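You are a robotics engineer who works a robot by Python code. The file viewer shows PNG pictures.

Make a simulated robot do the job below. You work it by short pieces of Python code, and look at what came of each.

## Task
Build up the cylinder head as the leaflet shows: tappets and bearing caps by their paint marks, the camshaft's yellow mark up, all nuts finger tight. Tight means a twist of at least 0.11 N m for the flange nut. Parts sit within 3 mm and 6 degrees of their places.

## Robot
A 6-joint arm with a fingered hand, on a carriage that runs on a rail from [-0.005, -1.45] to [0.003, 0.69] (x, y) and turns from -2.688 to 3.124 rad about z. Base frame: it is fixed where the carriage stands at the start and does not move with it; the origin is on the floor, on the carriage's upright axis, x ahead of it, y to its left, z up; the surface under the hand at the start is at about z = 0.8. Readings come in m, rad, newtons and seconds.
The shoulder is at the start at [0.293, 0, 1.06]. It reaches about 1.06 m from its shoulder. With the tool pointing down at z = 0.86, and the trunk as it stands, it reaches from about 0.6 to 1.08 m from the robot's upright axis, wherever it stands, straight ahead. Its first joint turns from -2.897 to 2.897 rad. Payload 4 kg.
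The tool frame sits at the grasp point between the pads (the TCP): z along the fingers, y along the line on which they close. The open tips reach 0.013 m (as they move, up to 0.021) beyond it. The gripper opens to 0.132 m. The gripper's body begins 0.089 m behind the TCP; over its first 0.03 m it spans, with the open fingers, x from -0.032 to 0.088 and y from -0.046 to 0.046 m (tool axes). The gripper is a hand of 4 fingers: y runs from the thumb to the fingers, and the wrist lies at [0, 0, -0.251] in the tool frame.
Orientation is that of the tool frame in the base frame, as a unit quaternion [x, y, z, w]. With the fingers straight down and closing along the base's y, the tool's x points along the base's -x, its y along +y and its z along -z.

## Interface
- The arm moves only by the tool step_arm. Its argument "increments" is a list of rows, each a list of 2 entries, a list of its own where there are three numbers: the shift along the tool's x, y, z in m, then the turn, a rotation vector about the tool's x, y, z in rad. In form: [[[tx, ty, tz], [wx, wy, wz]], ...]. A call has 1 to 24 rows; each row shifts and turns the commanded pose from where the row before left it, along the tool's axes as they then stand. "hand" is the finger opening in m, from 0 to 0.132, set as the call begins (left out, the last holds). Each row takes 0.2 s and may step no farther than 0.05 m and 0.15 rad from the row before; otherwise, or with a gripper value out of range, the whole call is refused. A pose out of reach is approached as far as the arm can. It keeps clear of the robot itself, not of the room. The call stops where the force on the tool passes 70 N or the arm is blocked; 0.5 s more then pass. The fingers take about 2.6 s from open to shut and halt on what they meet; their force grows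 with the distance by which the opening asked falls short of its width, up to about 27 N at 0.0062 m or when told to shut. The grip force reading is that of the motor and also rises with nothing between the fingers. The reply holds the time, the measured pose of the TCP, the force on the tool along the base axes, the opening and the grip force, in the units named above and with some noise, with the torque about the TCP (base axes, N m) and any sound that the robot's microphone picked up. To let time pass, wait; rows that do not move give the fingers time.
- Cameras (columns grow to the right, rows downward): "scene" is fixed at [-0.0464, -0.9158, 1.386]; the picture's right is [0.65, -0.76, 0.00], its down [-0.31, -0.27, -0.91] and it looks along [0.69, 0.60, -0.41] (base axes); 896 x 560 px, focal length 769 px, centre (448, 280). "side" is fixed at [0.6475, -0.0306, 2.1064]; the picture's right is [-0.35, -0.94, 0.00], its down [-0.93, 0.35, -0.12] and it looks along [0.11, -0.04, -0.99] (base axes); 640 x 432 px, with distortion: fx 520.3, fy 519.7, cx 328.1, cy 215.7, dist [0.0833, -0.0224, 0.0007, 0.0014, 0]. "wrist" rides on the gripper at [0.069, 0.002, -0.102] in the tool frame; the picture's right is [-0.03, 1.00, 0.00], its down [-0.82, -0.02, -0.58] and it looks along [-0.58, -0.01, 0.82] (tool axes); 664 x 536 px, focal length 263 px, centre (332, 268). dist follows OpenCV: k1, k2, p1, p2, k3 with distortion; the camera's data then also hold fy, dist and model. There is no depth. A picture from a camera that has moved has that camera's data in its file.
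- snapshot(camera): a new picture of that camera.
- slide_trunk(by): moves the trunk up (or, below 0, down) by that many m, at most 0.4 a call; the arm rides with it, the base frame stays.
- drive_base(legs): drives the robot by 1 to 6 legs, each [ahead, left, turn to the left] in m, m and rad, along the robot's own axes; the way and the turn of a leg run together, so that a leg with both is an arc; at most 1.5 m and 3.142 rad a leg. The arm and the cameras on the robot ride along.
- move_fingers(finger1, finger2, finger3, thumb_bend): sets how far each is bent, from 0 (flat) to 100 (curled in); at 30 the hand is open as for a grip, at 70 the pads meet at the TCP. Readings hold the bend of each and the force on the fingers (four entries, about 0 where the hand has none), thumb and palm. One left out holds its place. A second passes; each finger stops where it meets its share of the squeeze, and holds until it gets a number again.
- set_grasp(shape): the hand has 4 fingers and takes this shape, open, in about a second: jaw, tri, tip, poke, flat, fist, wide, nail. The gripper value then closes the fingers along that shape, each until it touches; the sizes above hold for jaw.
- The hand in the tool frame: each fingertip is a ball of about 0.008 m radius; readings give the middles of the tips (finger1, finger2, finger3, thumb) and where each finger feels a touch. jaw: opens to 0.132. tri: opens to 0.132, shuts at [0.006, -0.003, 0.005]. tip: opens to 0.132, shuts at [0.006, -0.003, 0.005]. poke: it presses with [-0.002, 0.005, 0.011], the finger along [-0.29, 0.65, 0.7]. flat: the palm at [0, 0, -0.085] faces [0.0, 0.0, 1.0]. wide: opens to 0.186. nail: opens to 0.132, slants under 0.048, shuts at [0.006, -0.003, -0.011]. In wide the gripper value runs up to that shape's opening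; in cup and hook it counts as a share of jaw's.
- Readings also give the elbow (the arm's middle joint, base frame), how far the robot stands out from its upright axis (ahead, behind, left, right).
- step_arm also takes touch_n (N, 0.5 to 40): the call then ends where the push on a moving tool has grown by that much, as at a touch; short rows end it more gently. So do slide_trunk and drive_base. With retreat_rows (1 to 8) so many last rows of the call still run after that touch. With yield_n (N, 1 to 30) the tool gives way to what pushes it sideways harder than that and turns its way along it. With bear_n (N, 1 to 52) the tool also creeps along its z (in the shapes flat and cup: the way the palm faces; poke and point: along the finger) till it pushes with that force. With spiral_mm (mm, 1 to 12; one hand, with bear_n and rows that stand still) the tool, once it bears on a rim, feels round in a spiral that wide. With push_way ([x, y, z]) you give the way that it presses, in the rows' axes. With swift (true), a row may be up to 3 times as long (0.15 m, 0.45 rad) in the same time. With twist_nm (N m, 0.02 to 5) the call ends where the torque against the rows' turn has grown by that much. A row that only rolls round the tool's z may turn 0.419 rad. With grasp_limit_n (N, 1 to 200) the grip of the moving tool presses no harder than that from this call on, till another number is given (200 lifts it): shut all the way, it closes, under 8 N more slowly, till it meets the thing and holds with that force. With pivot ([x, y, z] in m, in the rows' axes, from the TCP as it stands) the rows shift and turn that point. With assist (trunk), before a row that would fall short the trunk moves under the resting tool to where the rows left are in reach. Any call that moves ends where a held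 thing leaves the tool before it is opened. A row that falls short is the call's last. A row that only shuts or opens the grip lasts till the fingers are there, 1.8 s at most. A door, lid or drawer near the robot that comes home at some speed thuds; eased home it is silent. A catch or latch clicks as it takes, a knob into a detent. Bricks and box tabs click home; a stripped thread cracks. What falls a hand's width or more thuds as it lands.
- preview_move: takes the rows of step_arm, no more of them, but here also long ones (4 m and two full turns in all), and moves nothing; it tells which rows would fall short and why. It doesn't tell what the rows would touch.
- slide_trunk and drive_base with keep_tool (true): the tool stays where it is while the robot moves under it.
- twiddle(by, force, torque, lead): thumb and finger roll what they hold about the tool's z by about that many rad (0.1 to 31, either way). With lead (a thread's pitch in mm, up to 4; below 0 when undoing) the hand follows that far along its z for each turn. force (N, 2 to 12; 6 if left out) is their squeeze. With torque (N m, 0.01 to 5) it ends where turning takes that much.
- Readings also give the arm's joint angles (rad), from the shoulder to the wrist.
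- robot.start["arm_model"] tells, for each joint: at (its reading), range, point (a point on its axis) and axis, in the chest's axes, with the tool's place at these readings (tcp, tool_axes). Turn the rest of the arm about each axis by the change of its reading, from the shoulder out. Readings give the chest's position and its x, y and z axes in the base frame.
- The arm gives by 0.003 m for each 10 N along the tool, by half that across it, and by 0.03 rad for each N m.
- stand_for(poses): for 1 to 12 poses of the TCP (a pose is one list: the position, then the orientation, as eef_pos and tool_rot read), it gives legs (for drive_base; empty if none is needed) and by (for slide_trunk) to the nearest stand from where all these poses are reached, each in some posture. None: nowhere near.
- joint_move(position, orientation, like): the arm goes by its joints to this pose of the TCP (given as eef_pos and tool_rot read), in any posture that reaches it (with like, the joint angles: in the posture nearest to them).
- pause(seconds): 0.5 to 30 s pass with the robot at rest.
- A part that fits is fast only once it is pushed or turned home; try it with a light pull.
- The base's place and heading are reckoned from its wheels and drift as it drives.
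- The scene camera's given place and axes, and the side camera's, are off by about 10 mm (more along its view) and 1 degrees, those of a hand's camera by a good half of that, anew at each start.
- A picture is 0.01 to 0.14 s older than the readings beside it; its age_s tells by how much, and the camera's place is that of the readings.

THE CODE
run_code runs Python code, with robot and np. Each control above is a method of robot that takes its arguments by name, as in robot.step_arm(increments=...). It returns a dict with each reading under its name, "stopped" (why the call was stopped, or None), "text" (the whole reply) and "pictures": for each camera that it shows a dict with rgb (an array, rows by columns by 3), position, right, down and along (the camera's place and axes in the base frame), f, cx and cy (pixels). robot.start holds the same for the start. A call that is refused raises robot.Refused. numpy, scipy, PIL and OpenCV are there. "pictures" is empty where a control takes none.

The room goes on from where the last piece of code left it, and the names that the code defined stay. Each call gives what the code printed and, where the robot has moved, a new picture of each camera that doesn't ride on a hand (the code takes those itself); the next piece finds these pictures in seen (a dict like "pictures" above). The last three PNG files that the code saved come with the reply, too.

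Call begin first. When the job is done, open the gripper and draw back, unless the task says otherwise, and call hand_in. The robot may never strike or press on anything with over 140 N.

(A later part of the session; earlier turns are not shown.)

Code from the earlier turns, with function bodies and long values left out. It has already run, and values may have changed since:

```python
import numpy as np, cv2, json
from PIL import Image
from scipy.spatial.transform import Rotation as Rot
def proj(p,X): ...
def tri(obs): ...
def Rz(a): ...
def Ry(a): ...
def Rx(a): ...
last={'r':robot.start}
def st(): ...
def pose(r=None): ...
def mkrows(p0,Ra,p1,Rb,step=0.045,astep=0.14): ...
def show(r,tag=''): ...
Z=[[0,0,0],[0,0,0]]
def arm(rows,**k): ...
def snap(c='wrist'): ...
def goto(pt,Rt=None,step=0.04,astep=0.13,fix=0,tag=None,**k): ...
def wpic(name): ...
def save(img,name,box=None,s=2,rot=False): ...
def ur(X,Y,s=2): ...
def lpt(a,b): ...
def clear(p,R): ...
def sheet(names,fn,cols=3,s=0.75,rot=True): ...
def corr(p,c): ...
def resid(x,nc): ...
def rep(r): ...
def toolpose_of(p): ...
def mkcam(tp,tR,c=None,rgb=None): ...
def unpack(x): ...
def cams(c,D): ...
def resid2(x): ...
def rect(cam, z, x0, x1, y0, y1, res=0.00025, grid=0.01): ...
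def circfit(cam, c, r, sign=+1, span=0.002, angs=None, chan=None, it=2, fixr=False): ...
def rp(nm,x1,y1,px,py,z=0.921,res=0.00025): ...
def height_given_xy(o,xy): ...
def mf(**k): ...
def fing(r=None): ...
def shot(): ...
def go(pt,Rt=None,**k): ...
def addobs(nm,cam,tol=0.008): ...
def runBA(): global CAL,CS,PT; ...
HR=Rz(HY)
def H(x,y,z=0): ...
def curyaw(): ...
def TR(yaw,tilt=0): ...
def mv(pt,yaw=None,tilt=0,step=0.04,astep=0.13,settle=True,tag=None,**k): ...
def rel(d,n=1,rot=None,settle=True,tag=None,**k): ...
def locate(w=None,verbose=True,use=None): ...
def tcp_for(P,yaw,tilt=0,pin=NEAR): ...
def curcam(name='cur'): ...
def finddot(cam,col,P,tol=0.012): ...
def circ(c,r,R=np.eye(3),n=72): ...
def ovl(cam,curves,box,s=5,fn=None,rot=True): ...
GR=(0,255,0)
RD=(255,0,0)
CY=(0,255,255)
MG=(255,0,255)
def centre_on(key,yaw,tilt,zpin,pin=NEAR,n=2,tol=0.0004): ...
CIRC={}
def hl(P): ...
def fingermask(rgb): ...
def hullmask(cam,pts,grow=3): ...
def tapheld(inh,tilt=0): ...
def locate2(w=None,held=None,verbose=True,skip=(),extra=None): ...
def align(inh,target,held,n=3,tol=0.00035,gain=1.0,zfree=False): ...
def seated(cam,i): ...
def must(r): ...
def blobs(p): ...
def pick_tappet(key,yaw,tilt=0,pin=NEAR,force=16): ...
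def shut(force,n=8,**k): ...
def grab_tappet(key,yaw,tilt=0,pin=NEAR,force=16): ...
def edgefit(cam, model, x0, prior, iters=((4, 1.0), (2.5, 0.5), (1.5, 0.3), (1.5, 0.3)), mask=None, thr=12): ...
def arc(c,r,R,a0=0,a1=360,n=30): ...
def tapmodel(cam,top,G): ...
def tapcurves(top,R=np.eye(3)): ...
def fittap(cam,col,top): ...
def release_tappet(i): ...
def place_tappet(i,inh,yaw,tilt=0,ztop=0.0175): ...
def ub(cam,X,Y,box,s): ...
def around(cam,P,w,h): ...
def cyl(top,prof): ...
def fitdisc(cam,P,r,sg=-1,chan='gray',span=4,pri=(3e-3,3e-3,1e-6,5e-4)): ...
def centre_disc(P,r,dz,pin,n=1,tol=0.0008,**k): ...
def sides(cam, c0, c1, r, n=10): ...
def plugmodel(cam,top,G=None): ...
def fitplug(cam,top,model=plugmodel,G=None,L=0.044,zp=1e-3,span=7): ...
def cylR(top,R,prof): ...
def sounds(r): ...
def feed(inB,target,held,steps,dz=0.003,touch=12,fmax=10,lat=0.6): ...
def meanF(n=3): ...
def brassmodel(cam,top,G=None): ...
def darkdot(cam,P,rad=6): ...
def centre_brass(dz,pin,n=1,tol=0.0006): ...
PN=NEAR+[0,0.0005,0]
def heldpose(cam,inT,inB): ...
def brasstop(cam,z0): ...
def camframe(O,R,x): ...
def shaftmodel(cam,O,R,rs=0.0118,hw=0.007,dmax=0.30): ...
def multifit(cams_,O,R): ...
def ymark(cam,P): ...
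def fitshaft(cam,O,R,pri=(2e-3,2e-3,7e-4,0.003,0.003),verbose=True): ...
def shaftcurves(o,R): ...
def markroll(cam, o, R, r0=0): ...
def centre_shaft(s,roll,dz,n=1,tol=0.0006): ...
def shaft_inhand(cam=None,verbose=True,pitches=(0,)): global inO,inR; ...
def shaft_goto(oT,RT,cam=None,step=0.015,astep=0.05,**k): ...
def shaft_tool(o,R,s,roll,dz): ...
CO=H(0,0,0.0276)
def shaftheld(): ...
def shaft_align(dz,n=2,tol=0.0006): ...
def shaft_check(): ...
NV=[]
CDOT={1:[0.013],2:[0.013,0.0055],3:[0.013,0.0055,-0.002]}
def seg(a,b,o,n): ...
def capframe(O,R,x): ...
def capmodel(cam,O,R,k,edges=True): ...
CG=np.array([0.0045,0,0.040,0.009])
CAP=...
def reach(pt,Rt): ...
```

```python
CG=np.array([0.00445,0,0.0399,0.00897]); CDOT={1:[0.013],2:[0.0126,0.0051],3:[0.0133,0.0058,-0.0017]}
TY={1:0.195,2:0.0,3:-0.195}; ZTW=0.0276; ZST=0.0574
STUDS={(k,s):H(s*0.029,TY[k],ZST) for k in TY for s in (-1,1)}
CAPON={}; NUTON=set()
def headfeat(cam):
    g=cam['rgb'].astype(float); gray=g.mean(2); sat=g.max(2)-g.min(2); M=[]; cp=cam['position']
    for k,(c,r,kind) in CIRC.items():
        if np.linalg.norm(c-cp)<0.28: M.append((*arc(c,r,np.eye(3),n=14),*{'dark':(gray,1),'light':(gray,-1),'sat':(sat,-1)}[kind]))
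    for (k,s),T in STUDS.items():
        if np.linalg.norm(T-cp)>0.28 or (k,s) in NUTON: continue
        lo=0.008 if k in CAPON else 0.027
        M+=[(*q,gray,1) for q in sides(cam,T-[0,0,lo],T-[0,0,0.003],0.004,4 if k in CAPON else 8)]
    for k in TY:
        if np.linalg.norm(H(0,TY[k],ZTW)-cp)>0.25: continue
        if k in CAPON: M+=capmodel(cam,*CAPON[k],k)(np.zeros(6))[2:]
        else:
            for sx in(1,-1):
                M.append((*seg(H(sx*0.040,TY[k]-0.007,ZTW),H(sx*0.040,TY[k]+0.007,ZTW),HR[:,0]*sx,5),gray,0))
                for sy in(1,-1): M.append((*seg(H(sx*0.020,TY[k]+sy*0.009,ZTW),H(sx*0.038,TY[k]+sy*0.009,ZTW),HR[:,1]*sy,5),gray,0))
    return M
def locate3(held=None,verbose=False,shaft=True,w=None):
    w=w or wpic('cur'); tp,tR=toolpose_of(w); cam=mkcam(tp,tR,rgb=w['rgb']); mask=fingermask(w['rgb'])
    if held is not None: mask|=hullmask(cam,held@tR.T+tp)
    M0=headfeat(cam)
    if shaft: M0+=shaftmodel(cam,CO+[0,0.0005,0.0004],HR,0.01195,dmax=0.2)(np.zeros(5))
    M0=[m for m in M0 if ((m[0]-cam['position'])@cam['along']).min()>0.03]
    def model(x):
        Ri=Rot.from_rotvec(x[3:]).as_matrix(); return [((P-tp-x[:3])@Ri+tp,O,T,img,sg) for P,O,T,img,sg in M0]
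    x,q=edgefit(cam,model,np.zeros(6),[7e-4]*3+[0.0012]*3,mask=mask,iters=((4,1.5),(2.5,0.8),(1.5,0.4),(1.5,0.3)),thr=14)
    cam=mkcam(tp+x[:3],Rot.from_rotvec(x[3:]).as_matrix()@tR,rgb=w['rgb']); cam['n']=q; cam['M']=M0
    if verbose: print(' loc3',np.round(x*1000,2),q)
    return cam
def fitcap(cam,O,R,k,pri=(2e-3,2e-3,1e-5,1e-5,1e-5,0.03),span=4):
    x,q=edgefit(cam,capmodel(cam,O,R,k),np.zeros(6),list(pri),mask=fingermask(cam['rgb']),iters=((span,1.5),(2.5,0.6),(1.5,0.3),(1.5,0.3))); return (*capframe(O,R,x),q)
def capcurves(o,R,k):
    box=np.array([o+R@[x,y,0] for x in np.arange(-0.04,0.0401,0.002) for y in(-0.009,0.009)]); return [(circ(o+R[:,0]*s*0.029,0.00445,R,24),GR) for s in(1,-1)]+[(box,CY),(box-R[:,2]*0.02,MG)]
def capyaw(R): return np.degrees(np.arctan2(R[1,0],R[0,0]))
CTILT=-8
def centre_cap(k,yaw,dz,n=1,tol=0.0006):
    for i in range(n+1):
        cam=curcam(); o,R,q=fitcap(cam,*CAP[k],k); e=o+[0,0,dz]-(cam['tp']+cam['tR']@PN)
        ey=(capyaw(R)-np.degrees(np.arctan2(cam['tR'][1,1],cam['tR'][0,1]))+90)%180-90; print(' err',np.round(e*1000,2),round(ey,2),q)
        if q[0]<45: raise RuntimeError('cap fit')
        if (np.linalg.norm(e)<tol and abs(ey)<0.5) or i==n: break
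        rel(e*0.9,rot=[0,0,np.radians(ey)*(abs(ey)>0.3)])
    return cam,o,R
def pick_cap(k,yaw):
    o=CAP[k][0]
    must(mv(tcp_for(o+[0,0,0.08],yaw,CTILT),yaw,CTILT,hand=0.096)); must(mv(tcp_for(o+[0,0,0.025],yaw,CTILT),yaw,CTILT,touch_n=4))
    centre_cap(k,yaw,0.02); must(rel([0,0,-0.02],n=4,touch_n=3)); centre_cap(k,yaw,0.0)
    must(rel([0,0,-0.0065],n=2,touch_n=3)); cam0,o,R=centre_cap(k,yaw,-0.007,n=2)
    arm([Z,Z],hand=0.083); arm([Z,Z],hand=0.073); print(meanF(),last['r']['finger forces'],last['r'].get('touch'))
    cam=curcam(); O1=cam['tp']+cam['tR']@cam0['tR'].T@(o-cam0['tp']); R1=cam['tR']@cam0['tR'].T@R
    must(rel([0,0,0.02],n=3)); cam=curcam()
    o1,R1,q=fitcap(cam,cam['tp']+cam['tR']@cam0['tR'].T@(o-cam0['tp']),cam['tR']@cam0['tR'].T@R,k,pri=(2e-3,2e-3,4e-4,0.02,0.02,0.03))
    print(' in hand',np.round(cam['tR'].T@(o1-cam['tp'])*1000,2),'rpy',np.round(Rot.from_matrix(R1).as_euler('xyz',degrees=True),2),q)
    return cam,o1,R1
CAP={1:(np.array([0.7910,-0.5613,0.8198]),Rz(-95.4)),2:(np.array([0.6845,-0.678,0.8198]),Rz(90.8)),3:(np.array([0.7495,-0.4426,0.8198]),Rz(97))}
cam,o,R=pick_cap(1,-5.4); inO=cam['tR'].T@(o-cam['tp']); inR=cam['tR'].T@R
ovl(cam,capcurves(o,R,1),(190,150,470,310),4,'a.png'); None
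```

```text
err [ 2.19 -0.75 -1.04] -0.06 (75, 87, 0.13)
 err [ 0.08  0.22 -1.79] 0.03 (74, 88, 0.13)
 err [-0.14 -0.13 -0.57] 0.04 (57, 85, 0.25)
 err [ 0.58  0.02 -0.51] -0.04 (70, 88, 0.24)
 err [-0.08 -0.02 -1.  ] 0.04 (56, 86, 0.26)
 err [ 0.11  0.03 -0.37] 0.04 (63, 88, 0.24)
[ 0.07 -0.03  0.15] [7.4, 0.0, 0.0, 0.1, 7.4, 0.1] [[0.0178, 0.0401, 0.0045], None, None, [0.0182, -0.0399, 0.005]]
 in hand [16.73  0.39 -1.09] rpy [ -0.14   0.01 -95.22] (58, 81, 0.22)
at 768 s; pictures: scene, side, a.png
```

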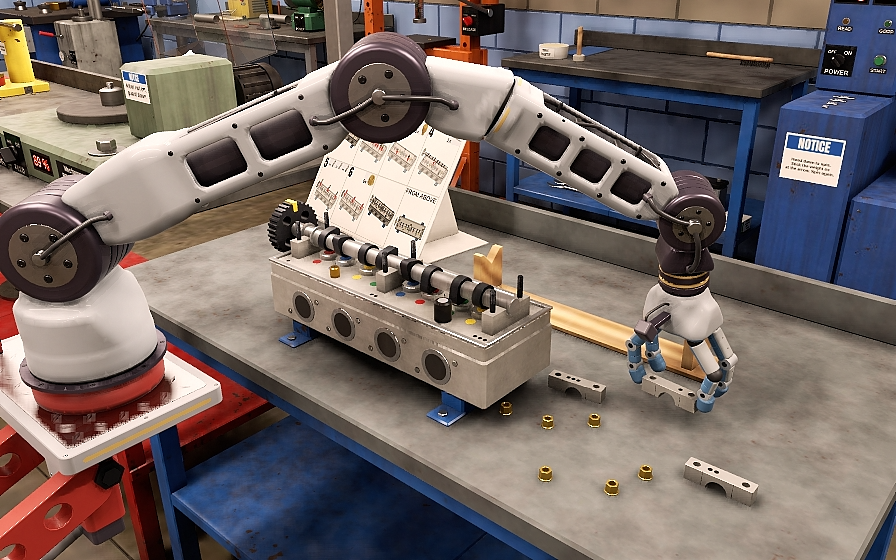

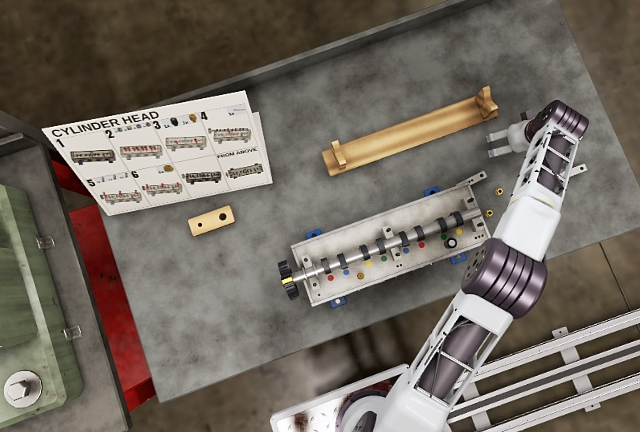

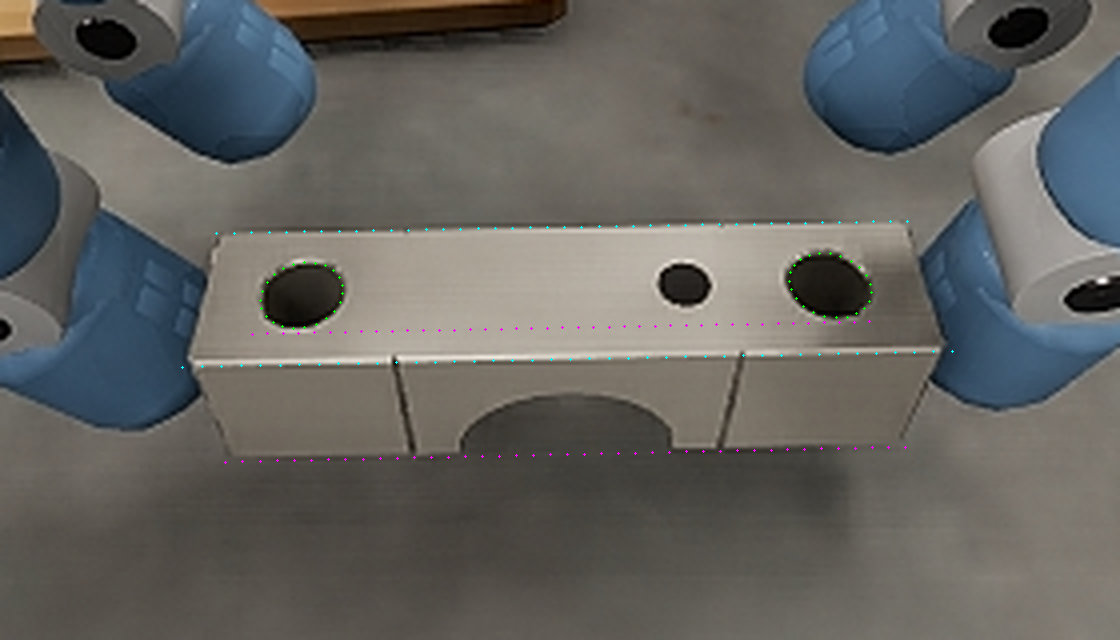

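```python
arm([Z,Z],hand=0.0695); print(meanF(),last['r']['finger forces'])
def capmodel2(cam,O,R,k):
    gray=cam['rgb'].astype(float).mean(2); sn=np.sign((cam['position']-O)@R[:,1])
    def model(x):
        o,Rr=capframe(O,R,x)
        M=[(*arc(o+Rr[:,0]*s*0.029,0.00445,Rr,n=28),gray,1) for s in(1,-1)]+[(*arc(o+Rr[:,0]*d,0.00285,Rr,n=8),gray,1) for d in CDOT[k]]
        for s in(1,-1):
            M.append((*seg(o+Rr@[s*0.02,sn*0.009,-0.02],o+Rr@[s*0.036,sn*0.009,-0.02],-Rr[:,2],6),gray,0))
        return M
    return model
def cap_inhand(k,cam=None,zp=1.5e-3,verbose=True):
    global inO,inR
    cam=cam or curcam(); O=cam['tp']+cam['tR']@inO; R=cam['tR']@inR
    x,q=edgefit(cam,capmodel2(cam,O,R,k),np.zeros(6),[2e-3,2e-3,zp,0.02,0.004,0.03],iters=((3,1.5),(2,0.6),(1.5,0.3),(1.5,0.3)))
    o,R=capframe(O,R,x); inO=cam['tR'].T@(o-cam['tp']); inR=cam['tR'].T@R
    if verbose: print(' in hand',np.round(inO*1000,2),'rpy',np.round(Rot.from_matrix(R).as_euler('xyz',degrees=True),2),q)
    return cam,o,R
cam,o,R=cap_inhand(1)
def capheld(): return np.array([inO+inR@[x,y,z] for x in(-0.04,0.04) for y in(-0.009,0.009) for z in(0,-0.02)])
def capseat(k,dz=0): return H(0,TY[k],ZTW+0.020+dz),HR@Rz(180)
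def cap_align(k,dz,n=2,tol=0.0004,gain=0.85):
    for i in range(n+1):
        cam=locate3(held=capheld()); o=cam['tp']+cam['tR']@inO; R=cam['tR']@inR; oT,RT=capseat(k,dz)
        bot=o-R[:,2]*0.02; e=oT-[0,0,0.02]-bot; er=Rot.from_matrix(RT@R.T).as_rotvec()
        print(' cap err',np.round(e*1000,2),np.round(np.degrees(er),2),cam['n'])
        if (np.linalg.norm(e[:2])<tol and abs(e[2])<0.001 and abs(er[2])<0.007 and np.linalg.norm(er[:2])<0.012) or i==n: break
        er=er*(np.abs(er)>0.004); rel(e*gain-np.cross(er,bot-cam['tp']),rot=er)
    return cam,o,R
def cap_over(k,yaw):
    p,R=pose(); must(rel([0,0,1.05-p[2]],n=6,settle=False))
    must(mv(tcp_for(capseat(k,0.08)[0],yaw,CTILT,inO),yaw,CTILT)); cap_inhand(k)
    cap_align(k,0.06,n=1); cap_align(k,0.038,n=1); return cap_align(k,0.0325,n=3)
cam,o,R=cap_over(1,-90.26)
ovl(cam,capcurves(o,R,1)+[(m[0],RD) for m in cam['M']],(190,100,470,380),4,'a.png'); None
```

```text
[-0.1  -0.02 -0.4 ] [5.5, 0.1, 0.0, 0.1, 5.7, 0.0]
 in hand [16.37  0.45 -0.73] rpy [  0.97   0.02 -95.2 ] (55, 74, 0.22)
 in hand [16.01  0.44 -0.51] rpy [  -0.69   -0.32 -179.83] (56, 76, 0.22)
 cap err [  2.06  -1.12 -21.58] [-0.69 -0.3  -0.42] (65, 79, 0.23)
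 cap err [-0.16  0.25 -3.51] [-0.04  0.22  0.11] (61, 79, 0.23)
 cap err [ -0.16   0.25 -25.5 ] [-0.04  0.22  0.1 ] (61, 79, 0.24)
 cap err [-0.39 -0.71 -4.71] [-0.06  0.19  0.11] (47, 68, 0.23)
 cap err [ -0.39  -0.71 -10.2 ] [-0.06  0.19  0.11] (47, 68, 0.22)
 cap err [ 0.1   0.06 -0.75] [-0.07  0.21  0.09] (52, 62, 0.24)
at 778 s; pictures: scene, side, a.png
```

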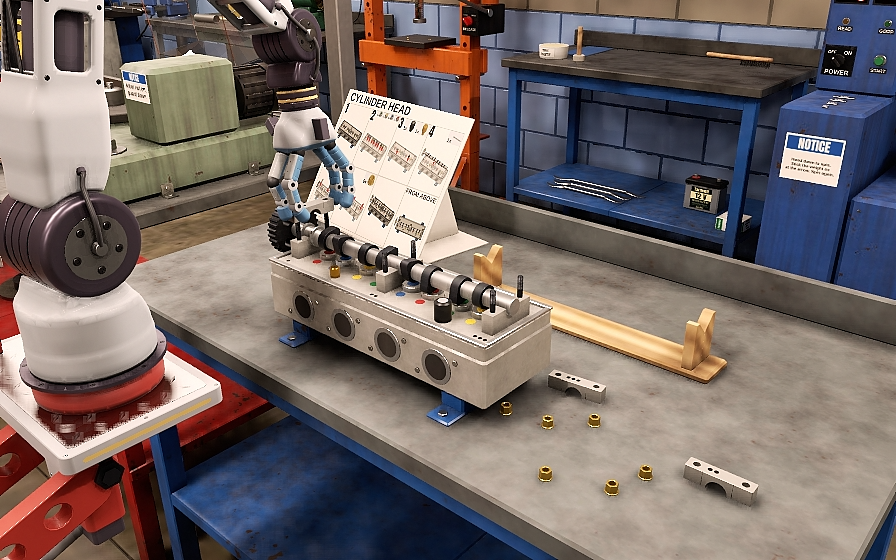

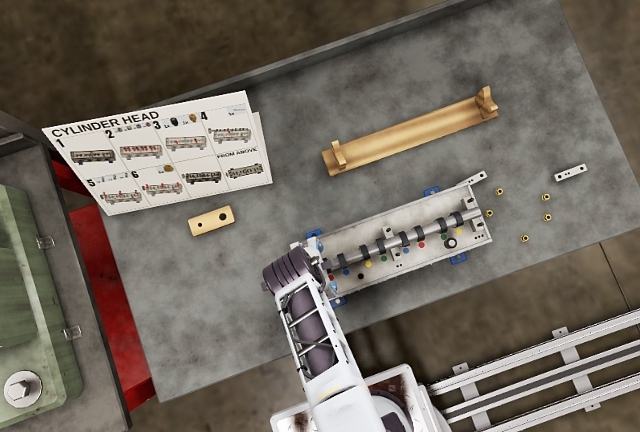

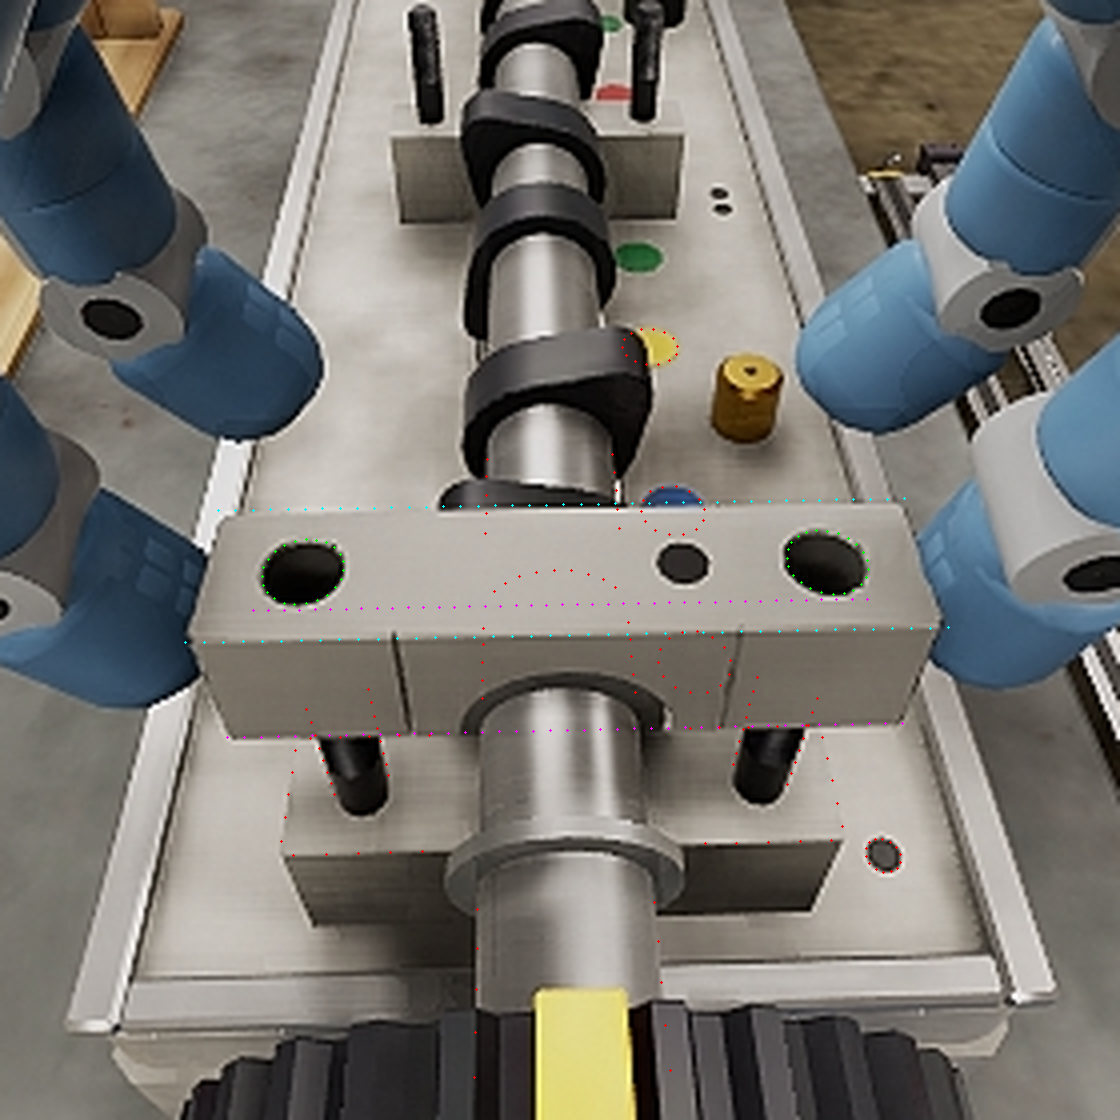

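```python
fing()
def cap_feed(k,dz0,steps=14,fmax=3.0):
    for i in range(steps):
        r=rel([0,0,-dz0],n=2,settle=False,touch_n=5); s=r['stopped']; sn=sounds(r); F=meanF(3)
        cam=locate3(held=capheld()); o=cam['tp']+cam['tR']@inO; e=o-capseat(k)[0]; print(i,np.round(e*1000,2),F,last['r']['torque'],'stop' if s else '',sn,cam['n'])
        if s or F[2]>fmax: break
        if np.linalg.norm(e[:2])>0.0007: rel([-e[0]*0.6,-e[1]*0.6,0],settle=False)
    return cam
cam=cap_feed(1,0.003)
cam,o,R=cap_inhand(1,cam); print((o-capseat(1)[0])*1000); fing()
ovl(cam,capcurves(*capseat(1),1),(190,150,470,330),4,'a.png'); None
```

```text
w 0.0714 g 8.2 jaw bend [47.0, 51.0, 51.0, 48.0] tips [[18.1, 47.1, 5.4], [-18.5, 40.2, 5.1], [-18.0, -39.3, 4.3], [18.4, -46.0, 4.9]] ff [3.4, 0.1, 0.0, 0.0, 3.4, 0.1]
0 [ 0.63 -0.03 30.71] [ 0.35 -0.17 -0.7 ] [0.02, -0.03, -0.01]  [] (46, 63, 0.24)
1 [ 0.74 -0.51 27.53] [-0.32  0.01 -0.66] [0.01, 0.0, 0.02]  [] (48, 64, 0.19)
2 [ 0.13  0.2  24.62] [-0.1  -0.19 -0.29] [-0.04, -0.02, -0.01]  [] (51, 62, 0.23)
3 [ 0.6  -0.2  21.77] [ 0.05  0.06 -0.67] [0.0, -0.01, -0.02]  [] (56, 69, 0.22)
4 [-0.07 -0.63 18.3 ] [-0.28 -0.14 -0.61] [0.02, 0.01, -0.01]  [] (53, 68, 0.23)
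5 [ 0.15 -0.57 15.84] [-0.13  0.24 -0.52] [-0.01, -0.04, 0.02]  [] (54, 70, 0.24)
6 [ 0.19 -0.66 11.78] [ 0.1   0.33 -0.49] [-0.02, 0.0, 0.0]  [] (54, 68, 0.22)
7 [ 0.24 -0.74  9.46] [-0.07 -0.03 -0.76] [0.01, 0.02, -0.03]  [] (55, 67, 0.14)
8 [-0.19 -0.18  6.64] [ 0.03  0.27 -0.62] [-0.01, -0.04, 0.04]  [] (57, 66, 0.16)
9 [-0.05 -0.3   3.47] [ 0.   -0.24 -0.78] [-0.05, 0.01, 0.0]  [] (58, 68, 0.2)
10 [ 0.01 -0.09  1.03] [-0.19  0.08  1.9 ] [0.0, -0.05, -0.03]  [] (53, 81, 0.32)
11 [ 0.3  -0.79 -1.76] [-0.77  0.72  3.33] [0.08, -0.01, 0.02]  [] (64, 85, 0.23)
 in hand [16.11  0.24 -1.84] rpy [  0.91   0.2  179.8 ] (32, 59, 0.35)
[ 0.0995 -0.4987 -0.4576]
 w 0.0659 g 2.6 jaw bend [47.0, 55.0, 56.0, 48.0] tips [[17.8, 46.0, 4.4], [-17.6, 32.7, 5.4], [-19.4, -32.1, 5.0], [18.0, -44.2, 5.3]] ff [5.9, 0.0, 0.1, 0.0, 6.6, 0.1]
at 804 s; pictures: scene, side, a.png
```

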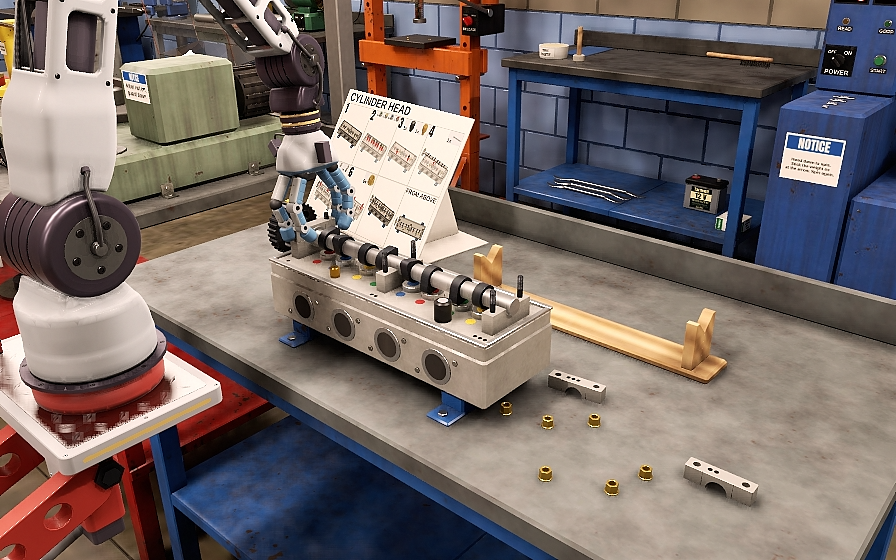

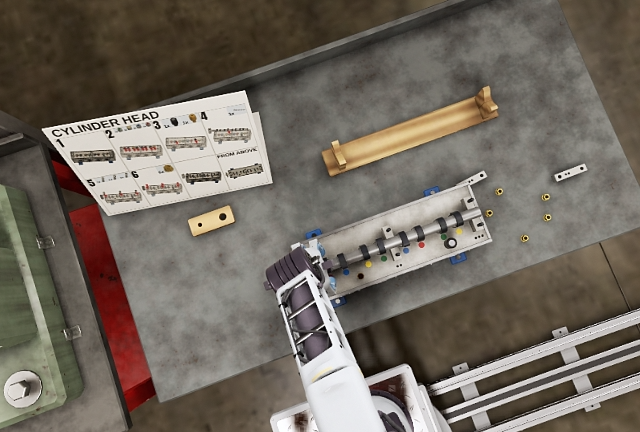

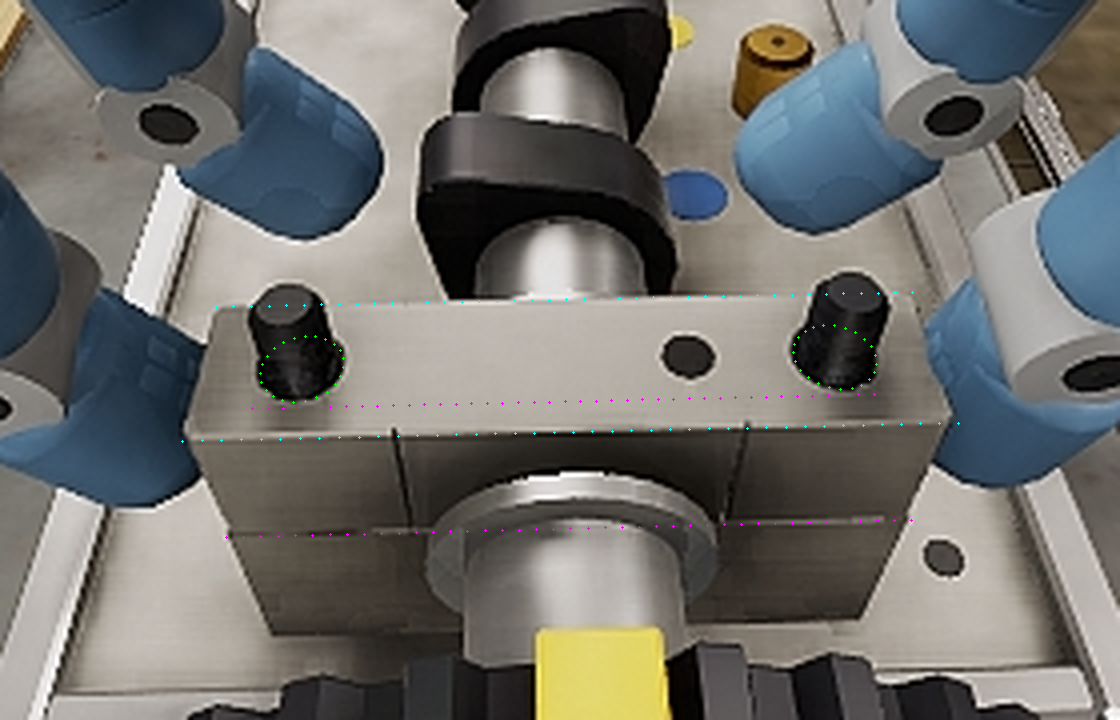

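```python
def cap_release(k):
    rel([0,0,0.001]); arm([Z,Z],hand=0.094); must(rel([0,0,0.03],n=4,touch_n=4)); must(rel([0,0,0.03],n=1)); CAPON[k]=capseat(k)
    cam=locate3(); o,R,q=fitcap(cam,*capseat(k),k,pri=(1e-3,1e-3,1e-3,0.01,0.01,0.01),span=2); print(' seated',np.round((o-capseat(k)[0])*1000,2),np.round(np.degrees(Rot.from_matrix(R@capseat(k)[1].T).as_rotvec()),2),q)
    p,R=pose(); must(rel([0,0,1.05-p[2]],n=2,settle=False))
cap_release(1)
must(mv([0.68,-0.55,1.04],-179))
cam,o,R=pick_cap(2,-179.2); inO=cam['tR'].T@(o-cam['tp']); inR=cam['tR'].T@R
arm([Z,Z],hand=0.069); cam,o,R=cap_inhand(2); i0=ovl(cam,capcurves(o,R,2),(190,150,470,310),3)
must(rel([-0.005,0.04,0.05],n=2))
cam,o,R=cap_over(2,-90.26); fing()
Image.fromarray(np.vstack([i0,ovl(cam,capcurves(o,R,2)+[(m[0],RD) for m in cam['M']],(190,120,470,330),3)])).save('a.png')
```

```text
seated [0.11 0.21 0.37] [-0.12 -0.01 -0.05] (44, 70, 0.26)
 err [-1.65 -0.18 -4.49] -0.09 (81, 100, 0.24)
 err [-0.17 -0.26 -1.54] -0.07 (80, 100, 0.24)
 err [-0.35  0.53 -1.6 ] 0.02 (68, 100, 0.27)
 err [-0.4   0.44 -0.75] -0.03 (70, 100, 0.25)
 err [-0.09  0.56 -0.05] 0.21 (61, 100, 0.35)
[ 0.07 -0.14 -0.05] [6.7, 0.0, 0.0, 0.0, 7.1, 0.0] [[0.0171, 0.0402, 0.005], None, None, [0.0181, -0.0402, 0.0053]]
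 in hand [16.87  0.38 -1.02] rpy [-0.46  0.35 91.02] (65, 93, 0.24)
 in hand [16.27  0.56 -0.13] rpy [ 0.48  0.4  90.88] (59, 79, 0.13)
 in hand [16.72  0.84 -0.2 ] rpy [ -0.     0.23 179.85] (54, 84, 0.24)
 cap err [  1.44  -2.55 -19.16] [ 0.03  0.23 -0.13] (110, 140, 0.25)
 cap err [-1.4   0.2  -3.56] [ 0.04  0.19 -0.03] (119, 146, 0.24)
 cap err [ -1.39   0.2  -25.53] [ 0.04  0.19 -0.04] (120, 152, 0.24)
 cap err [-0.81 -0.26 -3.32] [ 0.03  0.17 -0.05] (97, 125, 0.22)
 cap err [-0.83 -0.25 -8.82] [ 0.03  0.17 -0.05] (93, 119, 0.22)
 cap err [ 0.15  0.71 -0.28] [ 0.38  0.33 -0.03] (101, 119, 0.24)
 cap err [-0.36 -0.42 -0.4 ] [-0.02  0.05 -0.06] (102, 121, 0.14)
 cap err [0.52 0.34 0.1 ] [-0.04  0.07 -0.02] (103, 120, 0.13)
 w 0.0668 g 1.8 jaw bend [47.0, 55.0, 55.0, 48.0] tips [[18.3, 47.1, 5.5], [-18.1, 34.0, 4.7], [-17.8, -33.5, 4.6], [18.1, -44.9, 5.6]] ff [5.4, 0.1, 0.0, 0.0, 5.3, 0.1]
at 836 s; pictures: scene, side, a.png
```

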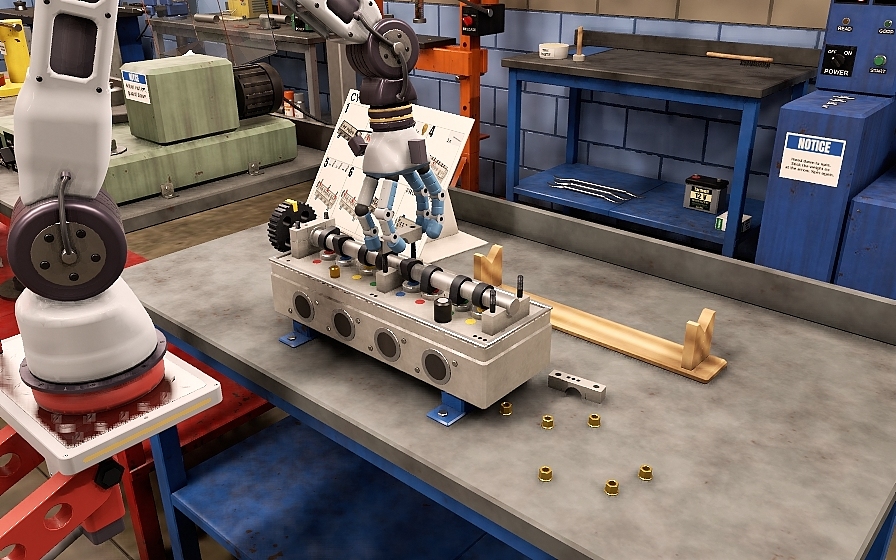

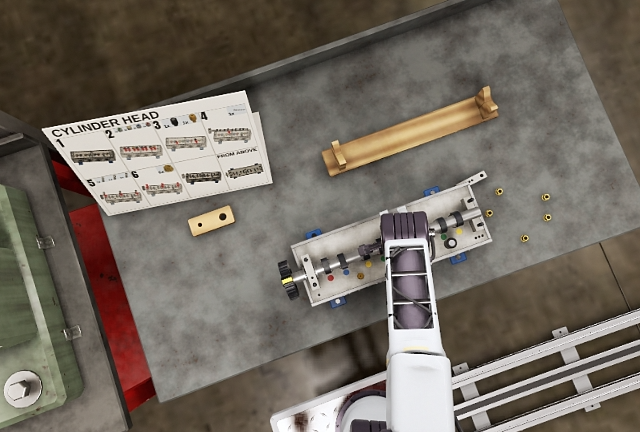

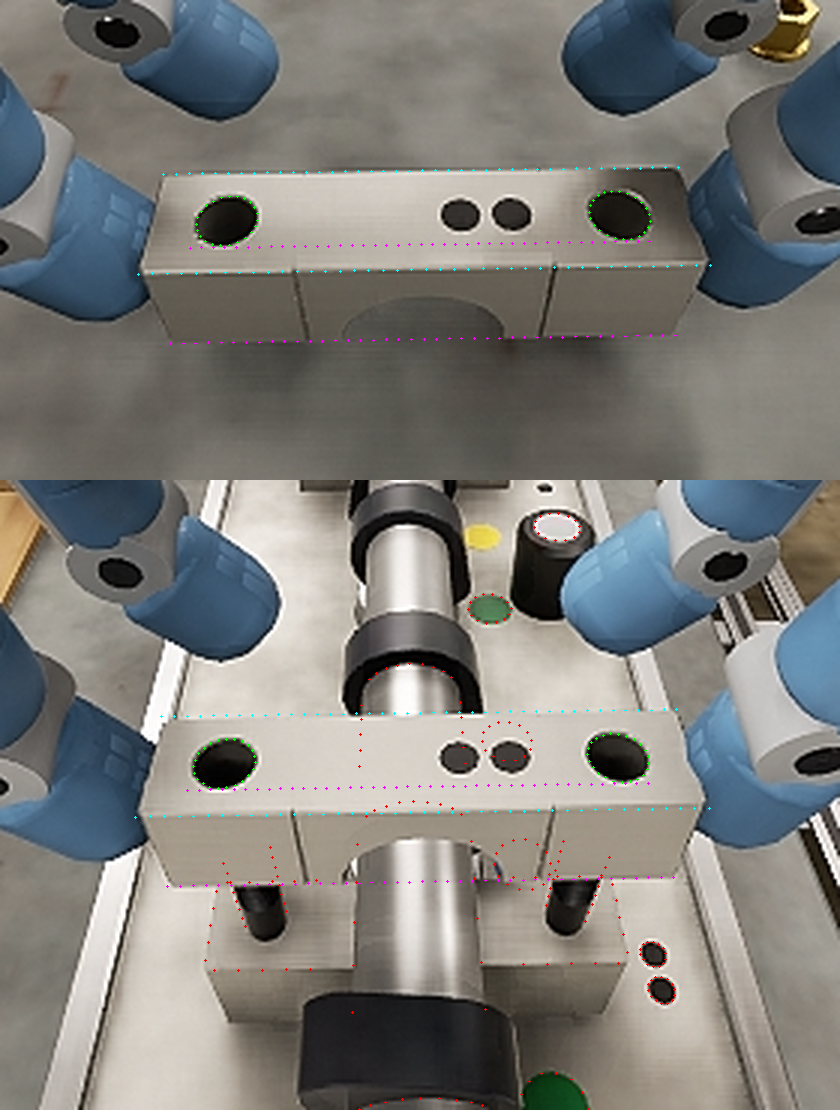

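```python
def cap_feed(k,dz0,steps=14,fmax=1.2):
    for i in range(steps):
        r=rel([0,0,-dz0],n=2,settle=False,touch_n=5); s=r['stopped']; sn=sounds(r); F=meanF(2); ff=last['r']['finger forces']
        cam=locate3(held=capheld()); o=cam['tp']+cam['tR']@inO; e=o-capseat(k)[0]; print(i,np.round(e*1000,2),F,ff[:3],'stop' if s else '',sn)
        if s or F[2]>fmax or e[2]<-0.001 or max(ff[1:3])>0.6: break
        if np.linalg.norm(e[:2])>0.0007: rel([-e[0]*0.6,-e[1]*0.6,0],settle=False)
    return cam,e
cam,e=cap_feed(2,0.0035); fing()
ovl(cam,capcurves(*capseat(2),2),(190,150,470,330),3,'a.png')
if e[2]<0.0015: cap_release(2)
```

```text
0 [-1.07  0.34 29.5 ] [ 0.42  0.13 -0.25] [8.3, 0.1, 0.0]  []
1 [ 0.53  0.18 26.6 ] [ 0.12 -0.09 -0.42] [4.1, 0.0, 0.0]  []
2 [ 0.1  -0.25 23.39] [ 0.23  0.02 -0.67] [9.3, 0.0, 0.0]  []
3 [ 0.67 -1.   20.07] [ 0.14  0.12 -0.66] [5.3, 0.0, 0.0]  []
4 [ 0.7   0.15 16.86] [-0.25  0.13 -0.81] [5.5, 0.0, 0.0]  []
5 [-0.5   0.1  13.01] [ 0.19  0.03 -0.38] [3.4, 0.1, 0.1]  []
6 [-0.54  0.07 10.13] [ 0.    0.05 -0.37] [4.8, 0.0, 0.0]  []
7 [ 0.21 -0.75  5.99] [ 0.03 -0.19 -0.67] [8.4, 0.1, 0.0]  []
8 [-0.35 -0.06  3.15] [ 0.15  0.06 -0.55] [4.3, 0.1, 0.0]  []
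9 [-0.44  0.01  0.2 ] [-0.05  0.22  2.6 ] [7.7, 0.0, 0.1]  []
 w 0.0644 g 3.2 jaw bend [47.0, 57.0, 57.0, 48.0] tips [[18.1, 46.3, 5.2], [-18.3, 29.2, 4.7], [-17.4, -29.3, 3.8], [18.2, -44.7, 5.5]] ff [7.7, 0.0, 0.1, 0.1, 7.8, 0.0]
 seated [-0.21  0.28  0.48] [-0.11 -0.1   0.08] (55, 84, 0.36)
at 863 s; pictures: scene, side, a.png
```

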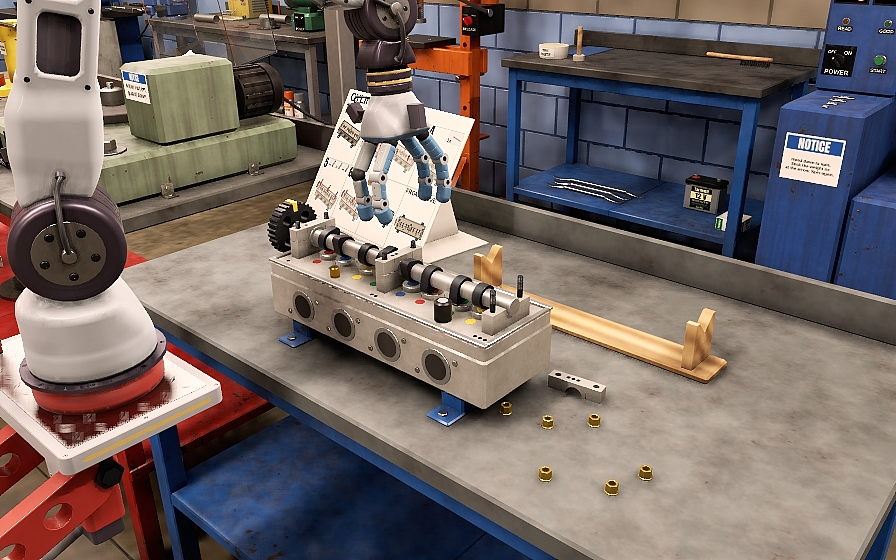

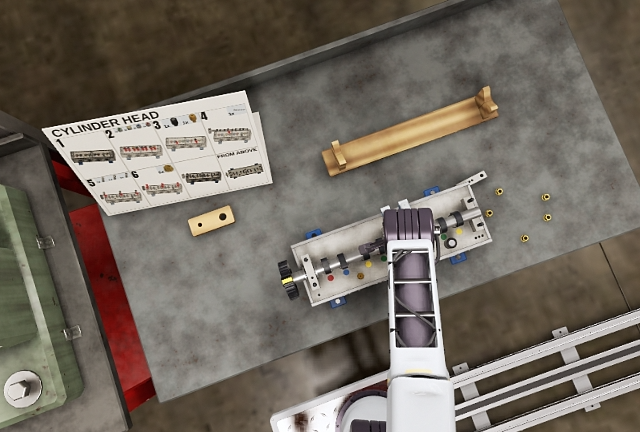

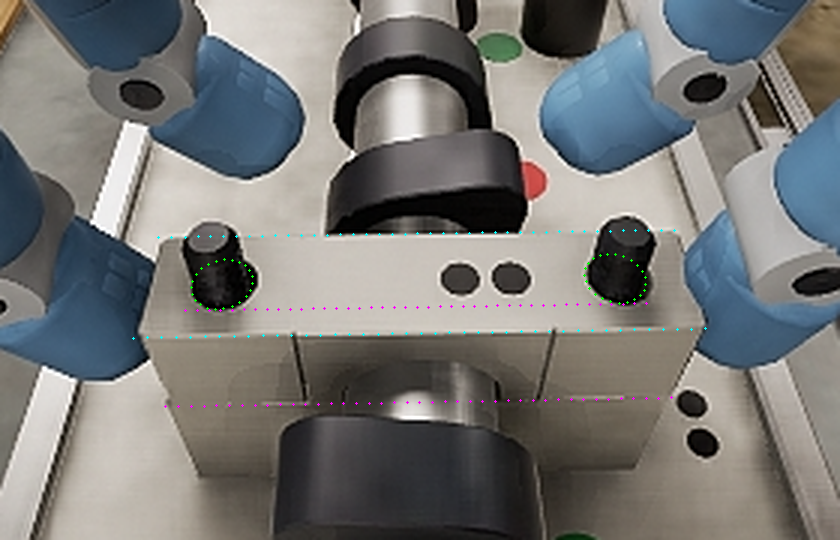

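```python
o3,R3=CAP[3]; yw=-263; SIDE=np.array([-0.010,0,0.005])
must(mv([0.75,-0.47,1.04],yw,hand=0.036)); must(mv(tcp_for(o3+[0,-0.01,0.06],yw,0,SIDE),yw)); must(mv(tcp_for(o3+[0,0,0.022],yw,0,SIDE),yw,touch_n=3))
def centre_side(dz,n=1):
    for i in range(n+1):
        cam=curcam(); o,R,q=fitcap(cam,o3,R3,3); e=o+[0,0,dz]-(cam['tp']+cam['tR']@SIDE); print(' err',np.round(e*1000,2),round(capyaw(R),2),q)
        if np.linalg.norm(e)<0.0008 or i==n: break
        rel(e*0.9)
    return cam,o,R
centre_side(0.018); must(rel([0,0,-0.02],n=4,touch_n=3)); cam0,o,R=centre_side(-0.006,n=2)
arm([Z],hand=0.022); shut(10); fing()
must(rel([0,-0.003,0.010],n=2,touch_n=4)); must(rel([0.04,-0.115,0.004],n=4)); rel([0,0,-0.009],n=2); r=rel([0,0,-0.009],n=6,touch_n=2.5,tag='down')
arm([Z,Z],hand=0.036); must(rel([0,0,0.05],n=3))
cam=curcam(); o,R,q=fitcap(cam,o3+[0.04,-0.118,0],R3,3,span=8,pri=(5e-3,5e-3,1e-5,1e-5,1e-5,0.03)); print(o,capyaw(R),q); CAP[3]=(o,R)
ovl(cam,capcurves(o,R,3),(230,120,430,320),3,'a.png'); None
```

```text
err [-1.94  1.77 -7.74] 96.94 (103, 112, 0.13)
 err [-0.24 -0.38  1.05] 97.01 (105, 112, 0.14)
 err [ 0.48 -0.04 -2.27] 97.04 (105, 112, 0.14)
 err [-0.3  -1.3   0.62] 96.91 (89, 112, 0.24)
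 err [-0.16  0.24 -0.54] 96.91 (85, 112, 0.24)
 w 0.0126 g 9.9 jaw bend [66.0, 66.0, 66.0, 66.0] tips [[18.0, 13.1, 4.6], [-18.6, 14.0, 4.3], [-18.1, -14.3, 4.9], [18.0, -14.0, 5.9]] ff [9.4, 8.9, 8.8, 0.0, 9.5, 0.0]
down t 882.5 p [ 0.7918 -0.5703  0.8188] rpy [ 0.17  0.15 96.97] F [0.3, 0.0, -0.3] T [0.0, -0.01, 0.03] w 0.0129 g 10.4 stop stopped in row 6: the force on the tool changed by as much as was asked; the commanded pose now lies on the row's line, as far along as the tool got
[ 0.7895 -0.5607  0.8198] 96.80545766311208 (110, 112, 0.12)
at 885 s; pictures: scene, side, a.png
```

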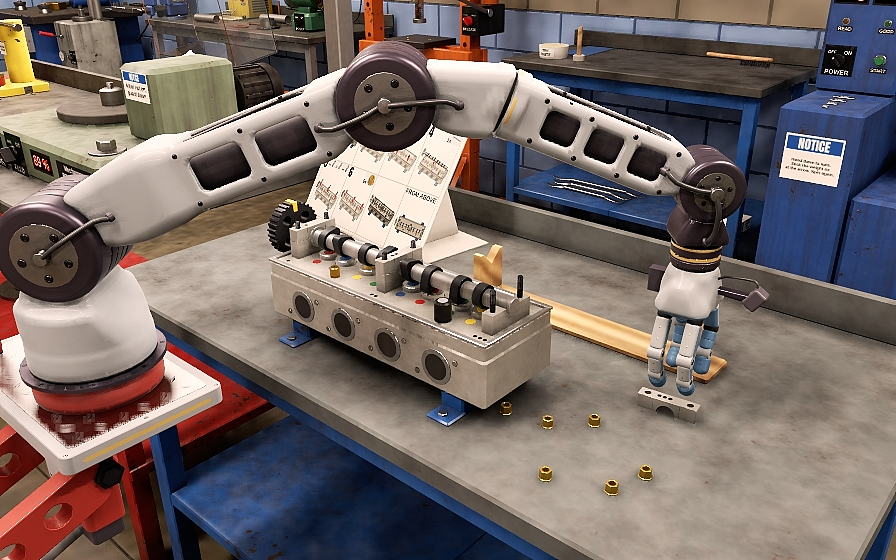

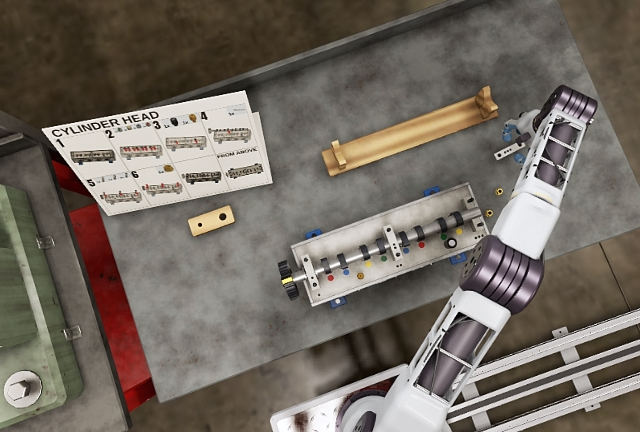

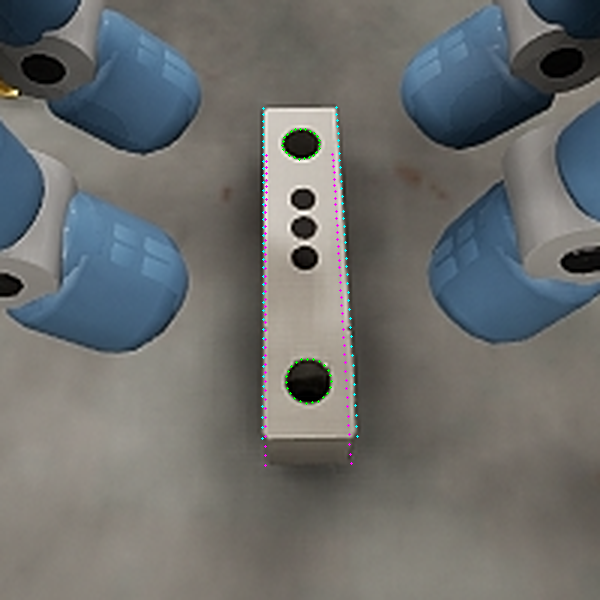

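```python
must(rel([0,0,0.04],n=1))
cam,o,R=pick_cap(3,-173.2); inO=cam['tR'].T@(o-cam['tp']); inR=cam['tR'].T@R
arm([Z,Z],hand=0.068); cam,o,R=cap_inhand(3)
must(rel([-0.02,0.01,0.04],n=2))
cam,o,R=cap_over(3,-90.26); fing()
cam,e=cap_feed(3,0.0035); fing()
ovl(cam,capcurves(*capseat(3),3),(190,150,470,330),3,'a.png')
if e[2]<0.0015: cap_release(3)
```

```text
err [ 0.5   0.27 -7.22] -0.21 (89, 112, 0.24)
 err [0.92 0.24 0.27] -0.22 (78, 112, 0.25)
 err [-0.53 -0.46 -0.63] -0.19 (67, 112, 0.28)
 err [0.35 0.17 0.58] -0.2 (71, 112, 0.37)
 err [-1.17  0.25 -0.89] -0.04 (78, 112, 0.25)
 err [ 0.32 -0.68  0.  ] -0.22 (64, 110, 0.3)
 err [-0.05  1.   -0.51] -0.22 (73, 112, 0.26)
[0.07 0.08 0.14] [2.6, 0.1, 0.1, 0.0, 2.8, 0.0] [[0.0186, 0.0401, 0.0039], None, None, [0.0176, -0.0399, 0.0047]]
 in hand [16.97  0.16 -0.67] rpy [ 0.2  -0.96 96.16] (75, 105, 0.25)
 in hand [16.76  0.16 -0.75] rpy [ 0.76 -0.98 96.33] (61, 86, 0.26)
 in hand [16.97  0.24 -0.66] rpy [  0.46  -0.87 178.97] (67, 84, 0.23)
 cap err [ -0.26  -0.94 -19.24] [ 0.47 -0.84  0.74] (120, 144, 0.23)
 cap err [ 0.27 -0.65 -3.25] [ 0.14  0.04 -0.02] (125, 152, 0.14)
 cap err [  0.27  -0.65 -25.24] [ 0.14  0.04 -0.02] (127, 150, 0.14)
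 cap err [ 0.01 -0.64 -3.71] [ 0.14 -0.01 -0.  ] (113, 135, 0.23)
 cap err [ 0.   -0.64 -9.22] [ 0.14 -0.01 -0.01] (111, 135, 0.23)
 cap err [-0.03  1.05 -2.54] [ 0.12  0.01 -0.02] (106, 128, 0.14)
 cap err [ 0.6   0.18 -0.26] [ 0.2  -0.01 -0.01] (103, 120, 0.13)
 cap err [0.22 0.73 0.57] [0.13 0.01 0.01] (109, 128, 0.22)
 w 0.0697 g 9.9 jaw bend [47.0, 53.0, 52.0, 47.0] tips [[17.2, 46.0, 5.7], [-18.4, 35.9, 4.8], [-17.2, -38.1, 4.7], [18.3, -45.7, 5.1]] ff [5.2, 0.0, 0.0, 0.0, 5.2, 0.1]
0 [-0.24 -0.6  28.45] [ 0.13  0.07 -0.54] [3.9, 0.0, 0.0]  []
1 [ 0.2  -1.03 25.51] [ 0.18  0.18 -0.47] [6.5, 0.0, 0.1]  []
2 [ 0.92 -0.35 21.48] [-0.21  0.11 -0.4 ] [4.9, 0.0, 0.0]  []
3 [ 0.32  0.27 18.19] [ 0.16 -0.34 -0.73] [7.4, 0.0, 0.2]  []
4 [-0.05 -0.18 14.25] [-0.1  -0.27 -0.51] [9.7, 0.0, 0.0]  []
5 [ 0.   -0.15 11.53] [ 0.06  0.05 -0.49] [7.0, 0.0, 0.0]  []
6 [-0.24  0.29  8.5 ] [-0.21  0.01 -0.68] [3.8, 0.0, 0.1]  []
7 [-0.17  0.2   5.22] [ 0.18  0.04 -0.51] [5.3, 0.1, 0.0]  []
8 [0.25 0.43 1.54] [-0.13 -0.27 -0.4 ] [9.2, 0.0, 0.0]  []
9 [ 0.21  0.34 -0.89] [ 0.08 -0.01  3.38] [9.0, 0.0, 0.1]  []
 w 0.0651 g 7.3 jaw bend [47.0, 57.0, 57.0, 48.0] tips [[18.5, 46.0, 4.5], [-17.6, 29.4, 4.2], [-18.2, -30.8, 4.8], [18.4, -44.6, 5.4]] ff [9.0, 0.0, 0.1, 0.0, 9.2, 0.0]
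 seated [0.11 0.25 0.08] [-0.15  0.25  0.15] (80, 107, 0.25)
at 937 s; pictures: scene, side, a.png
```

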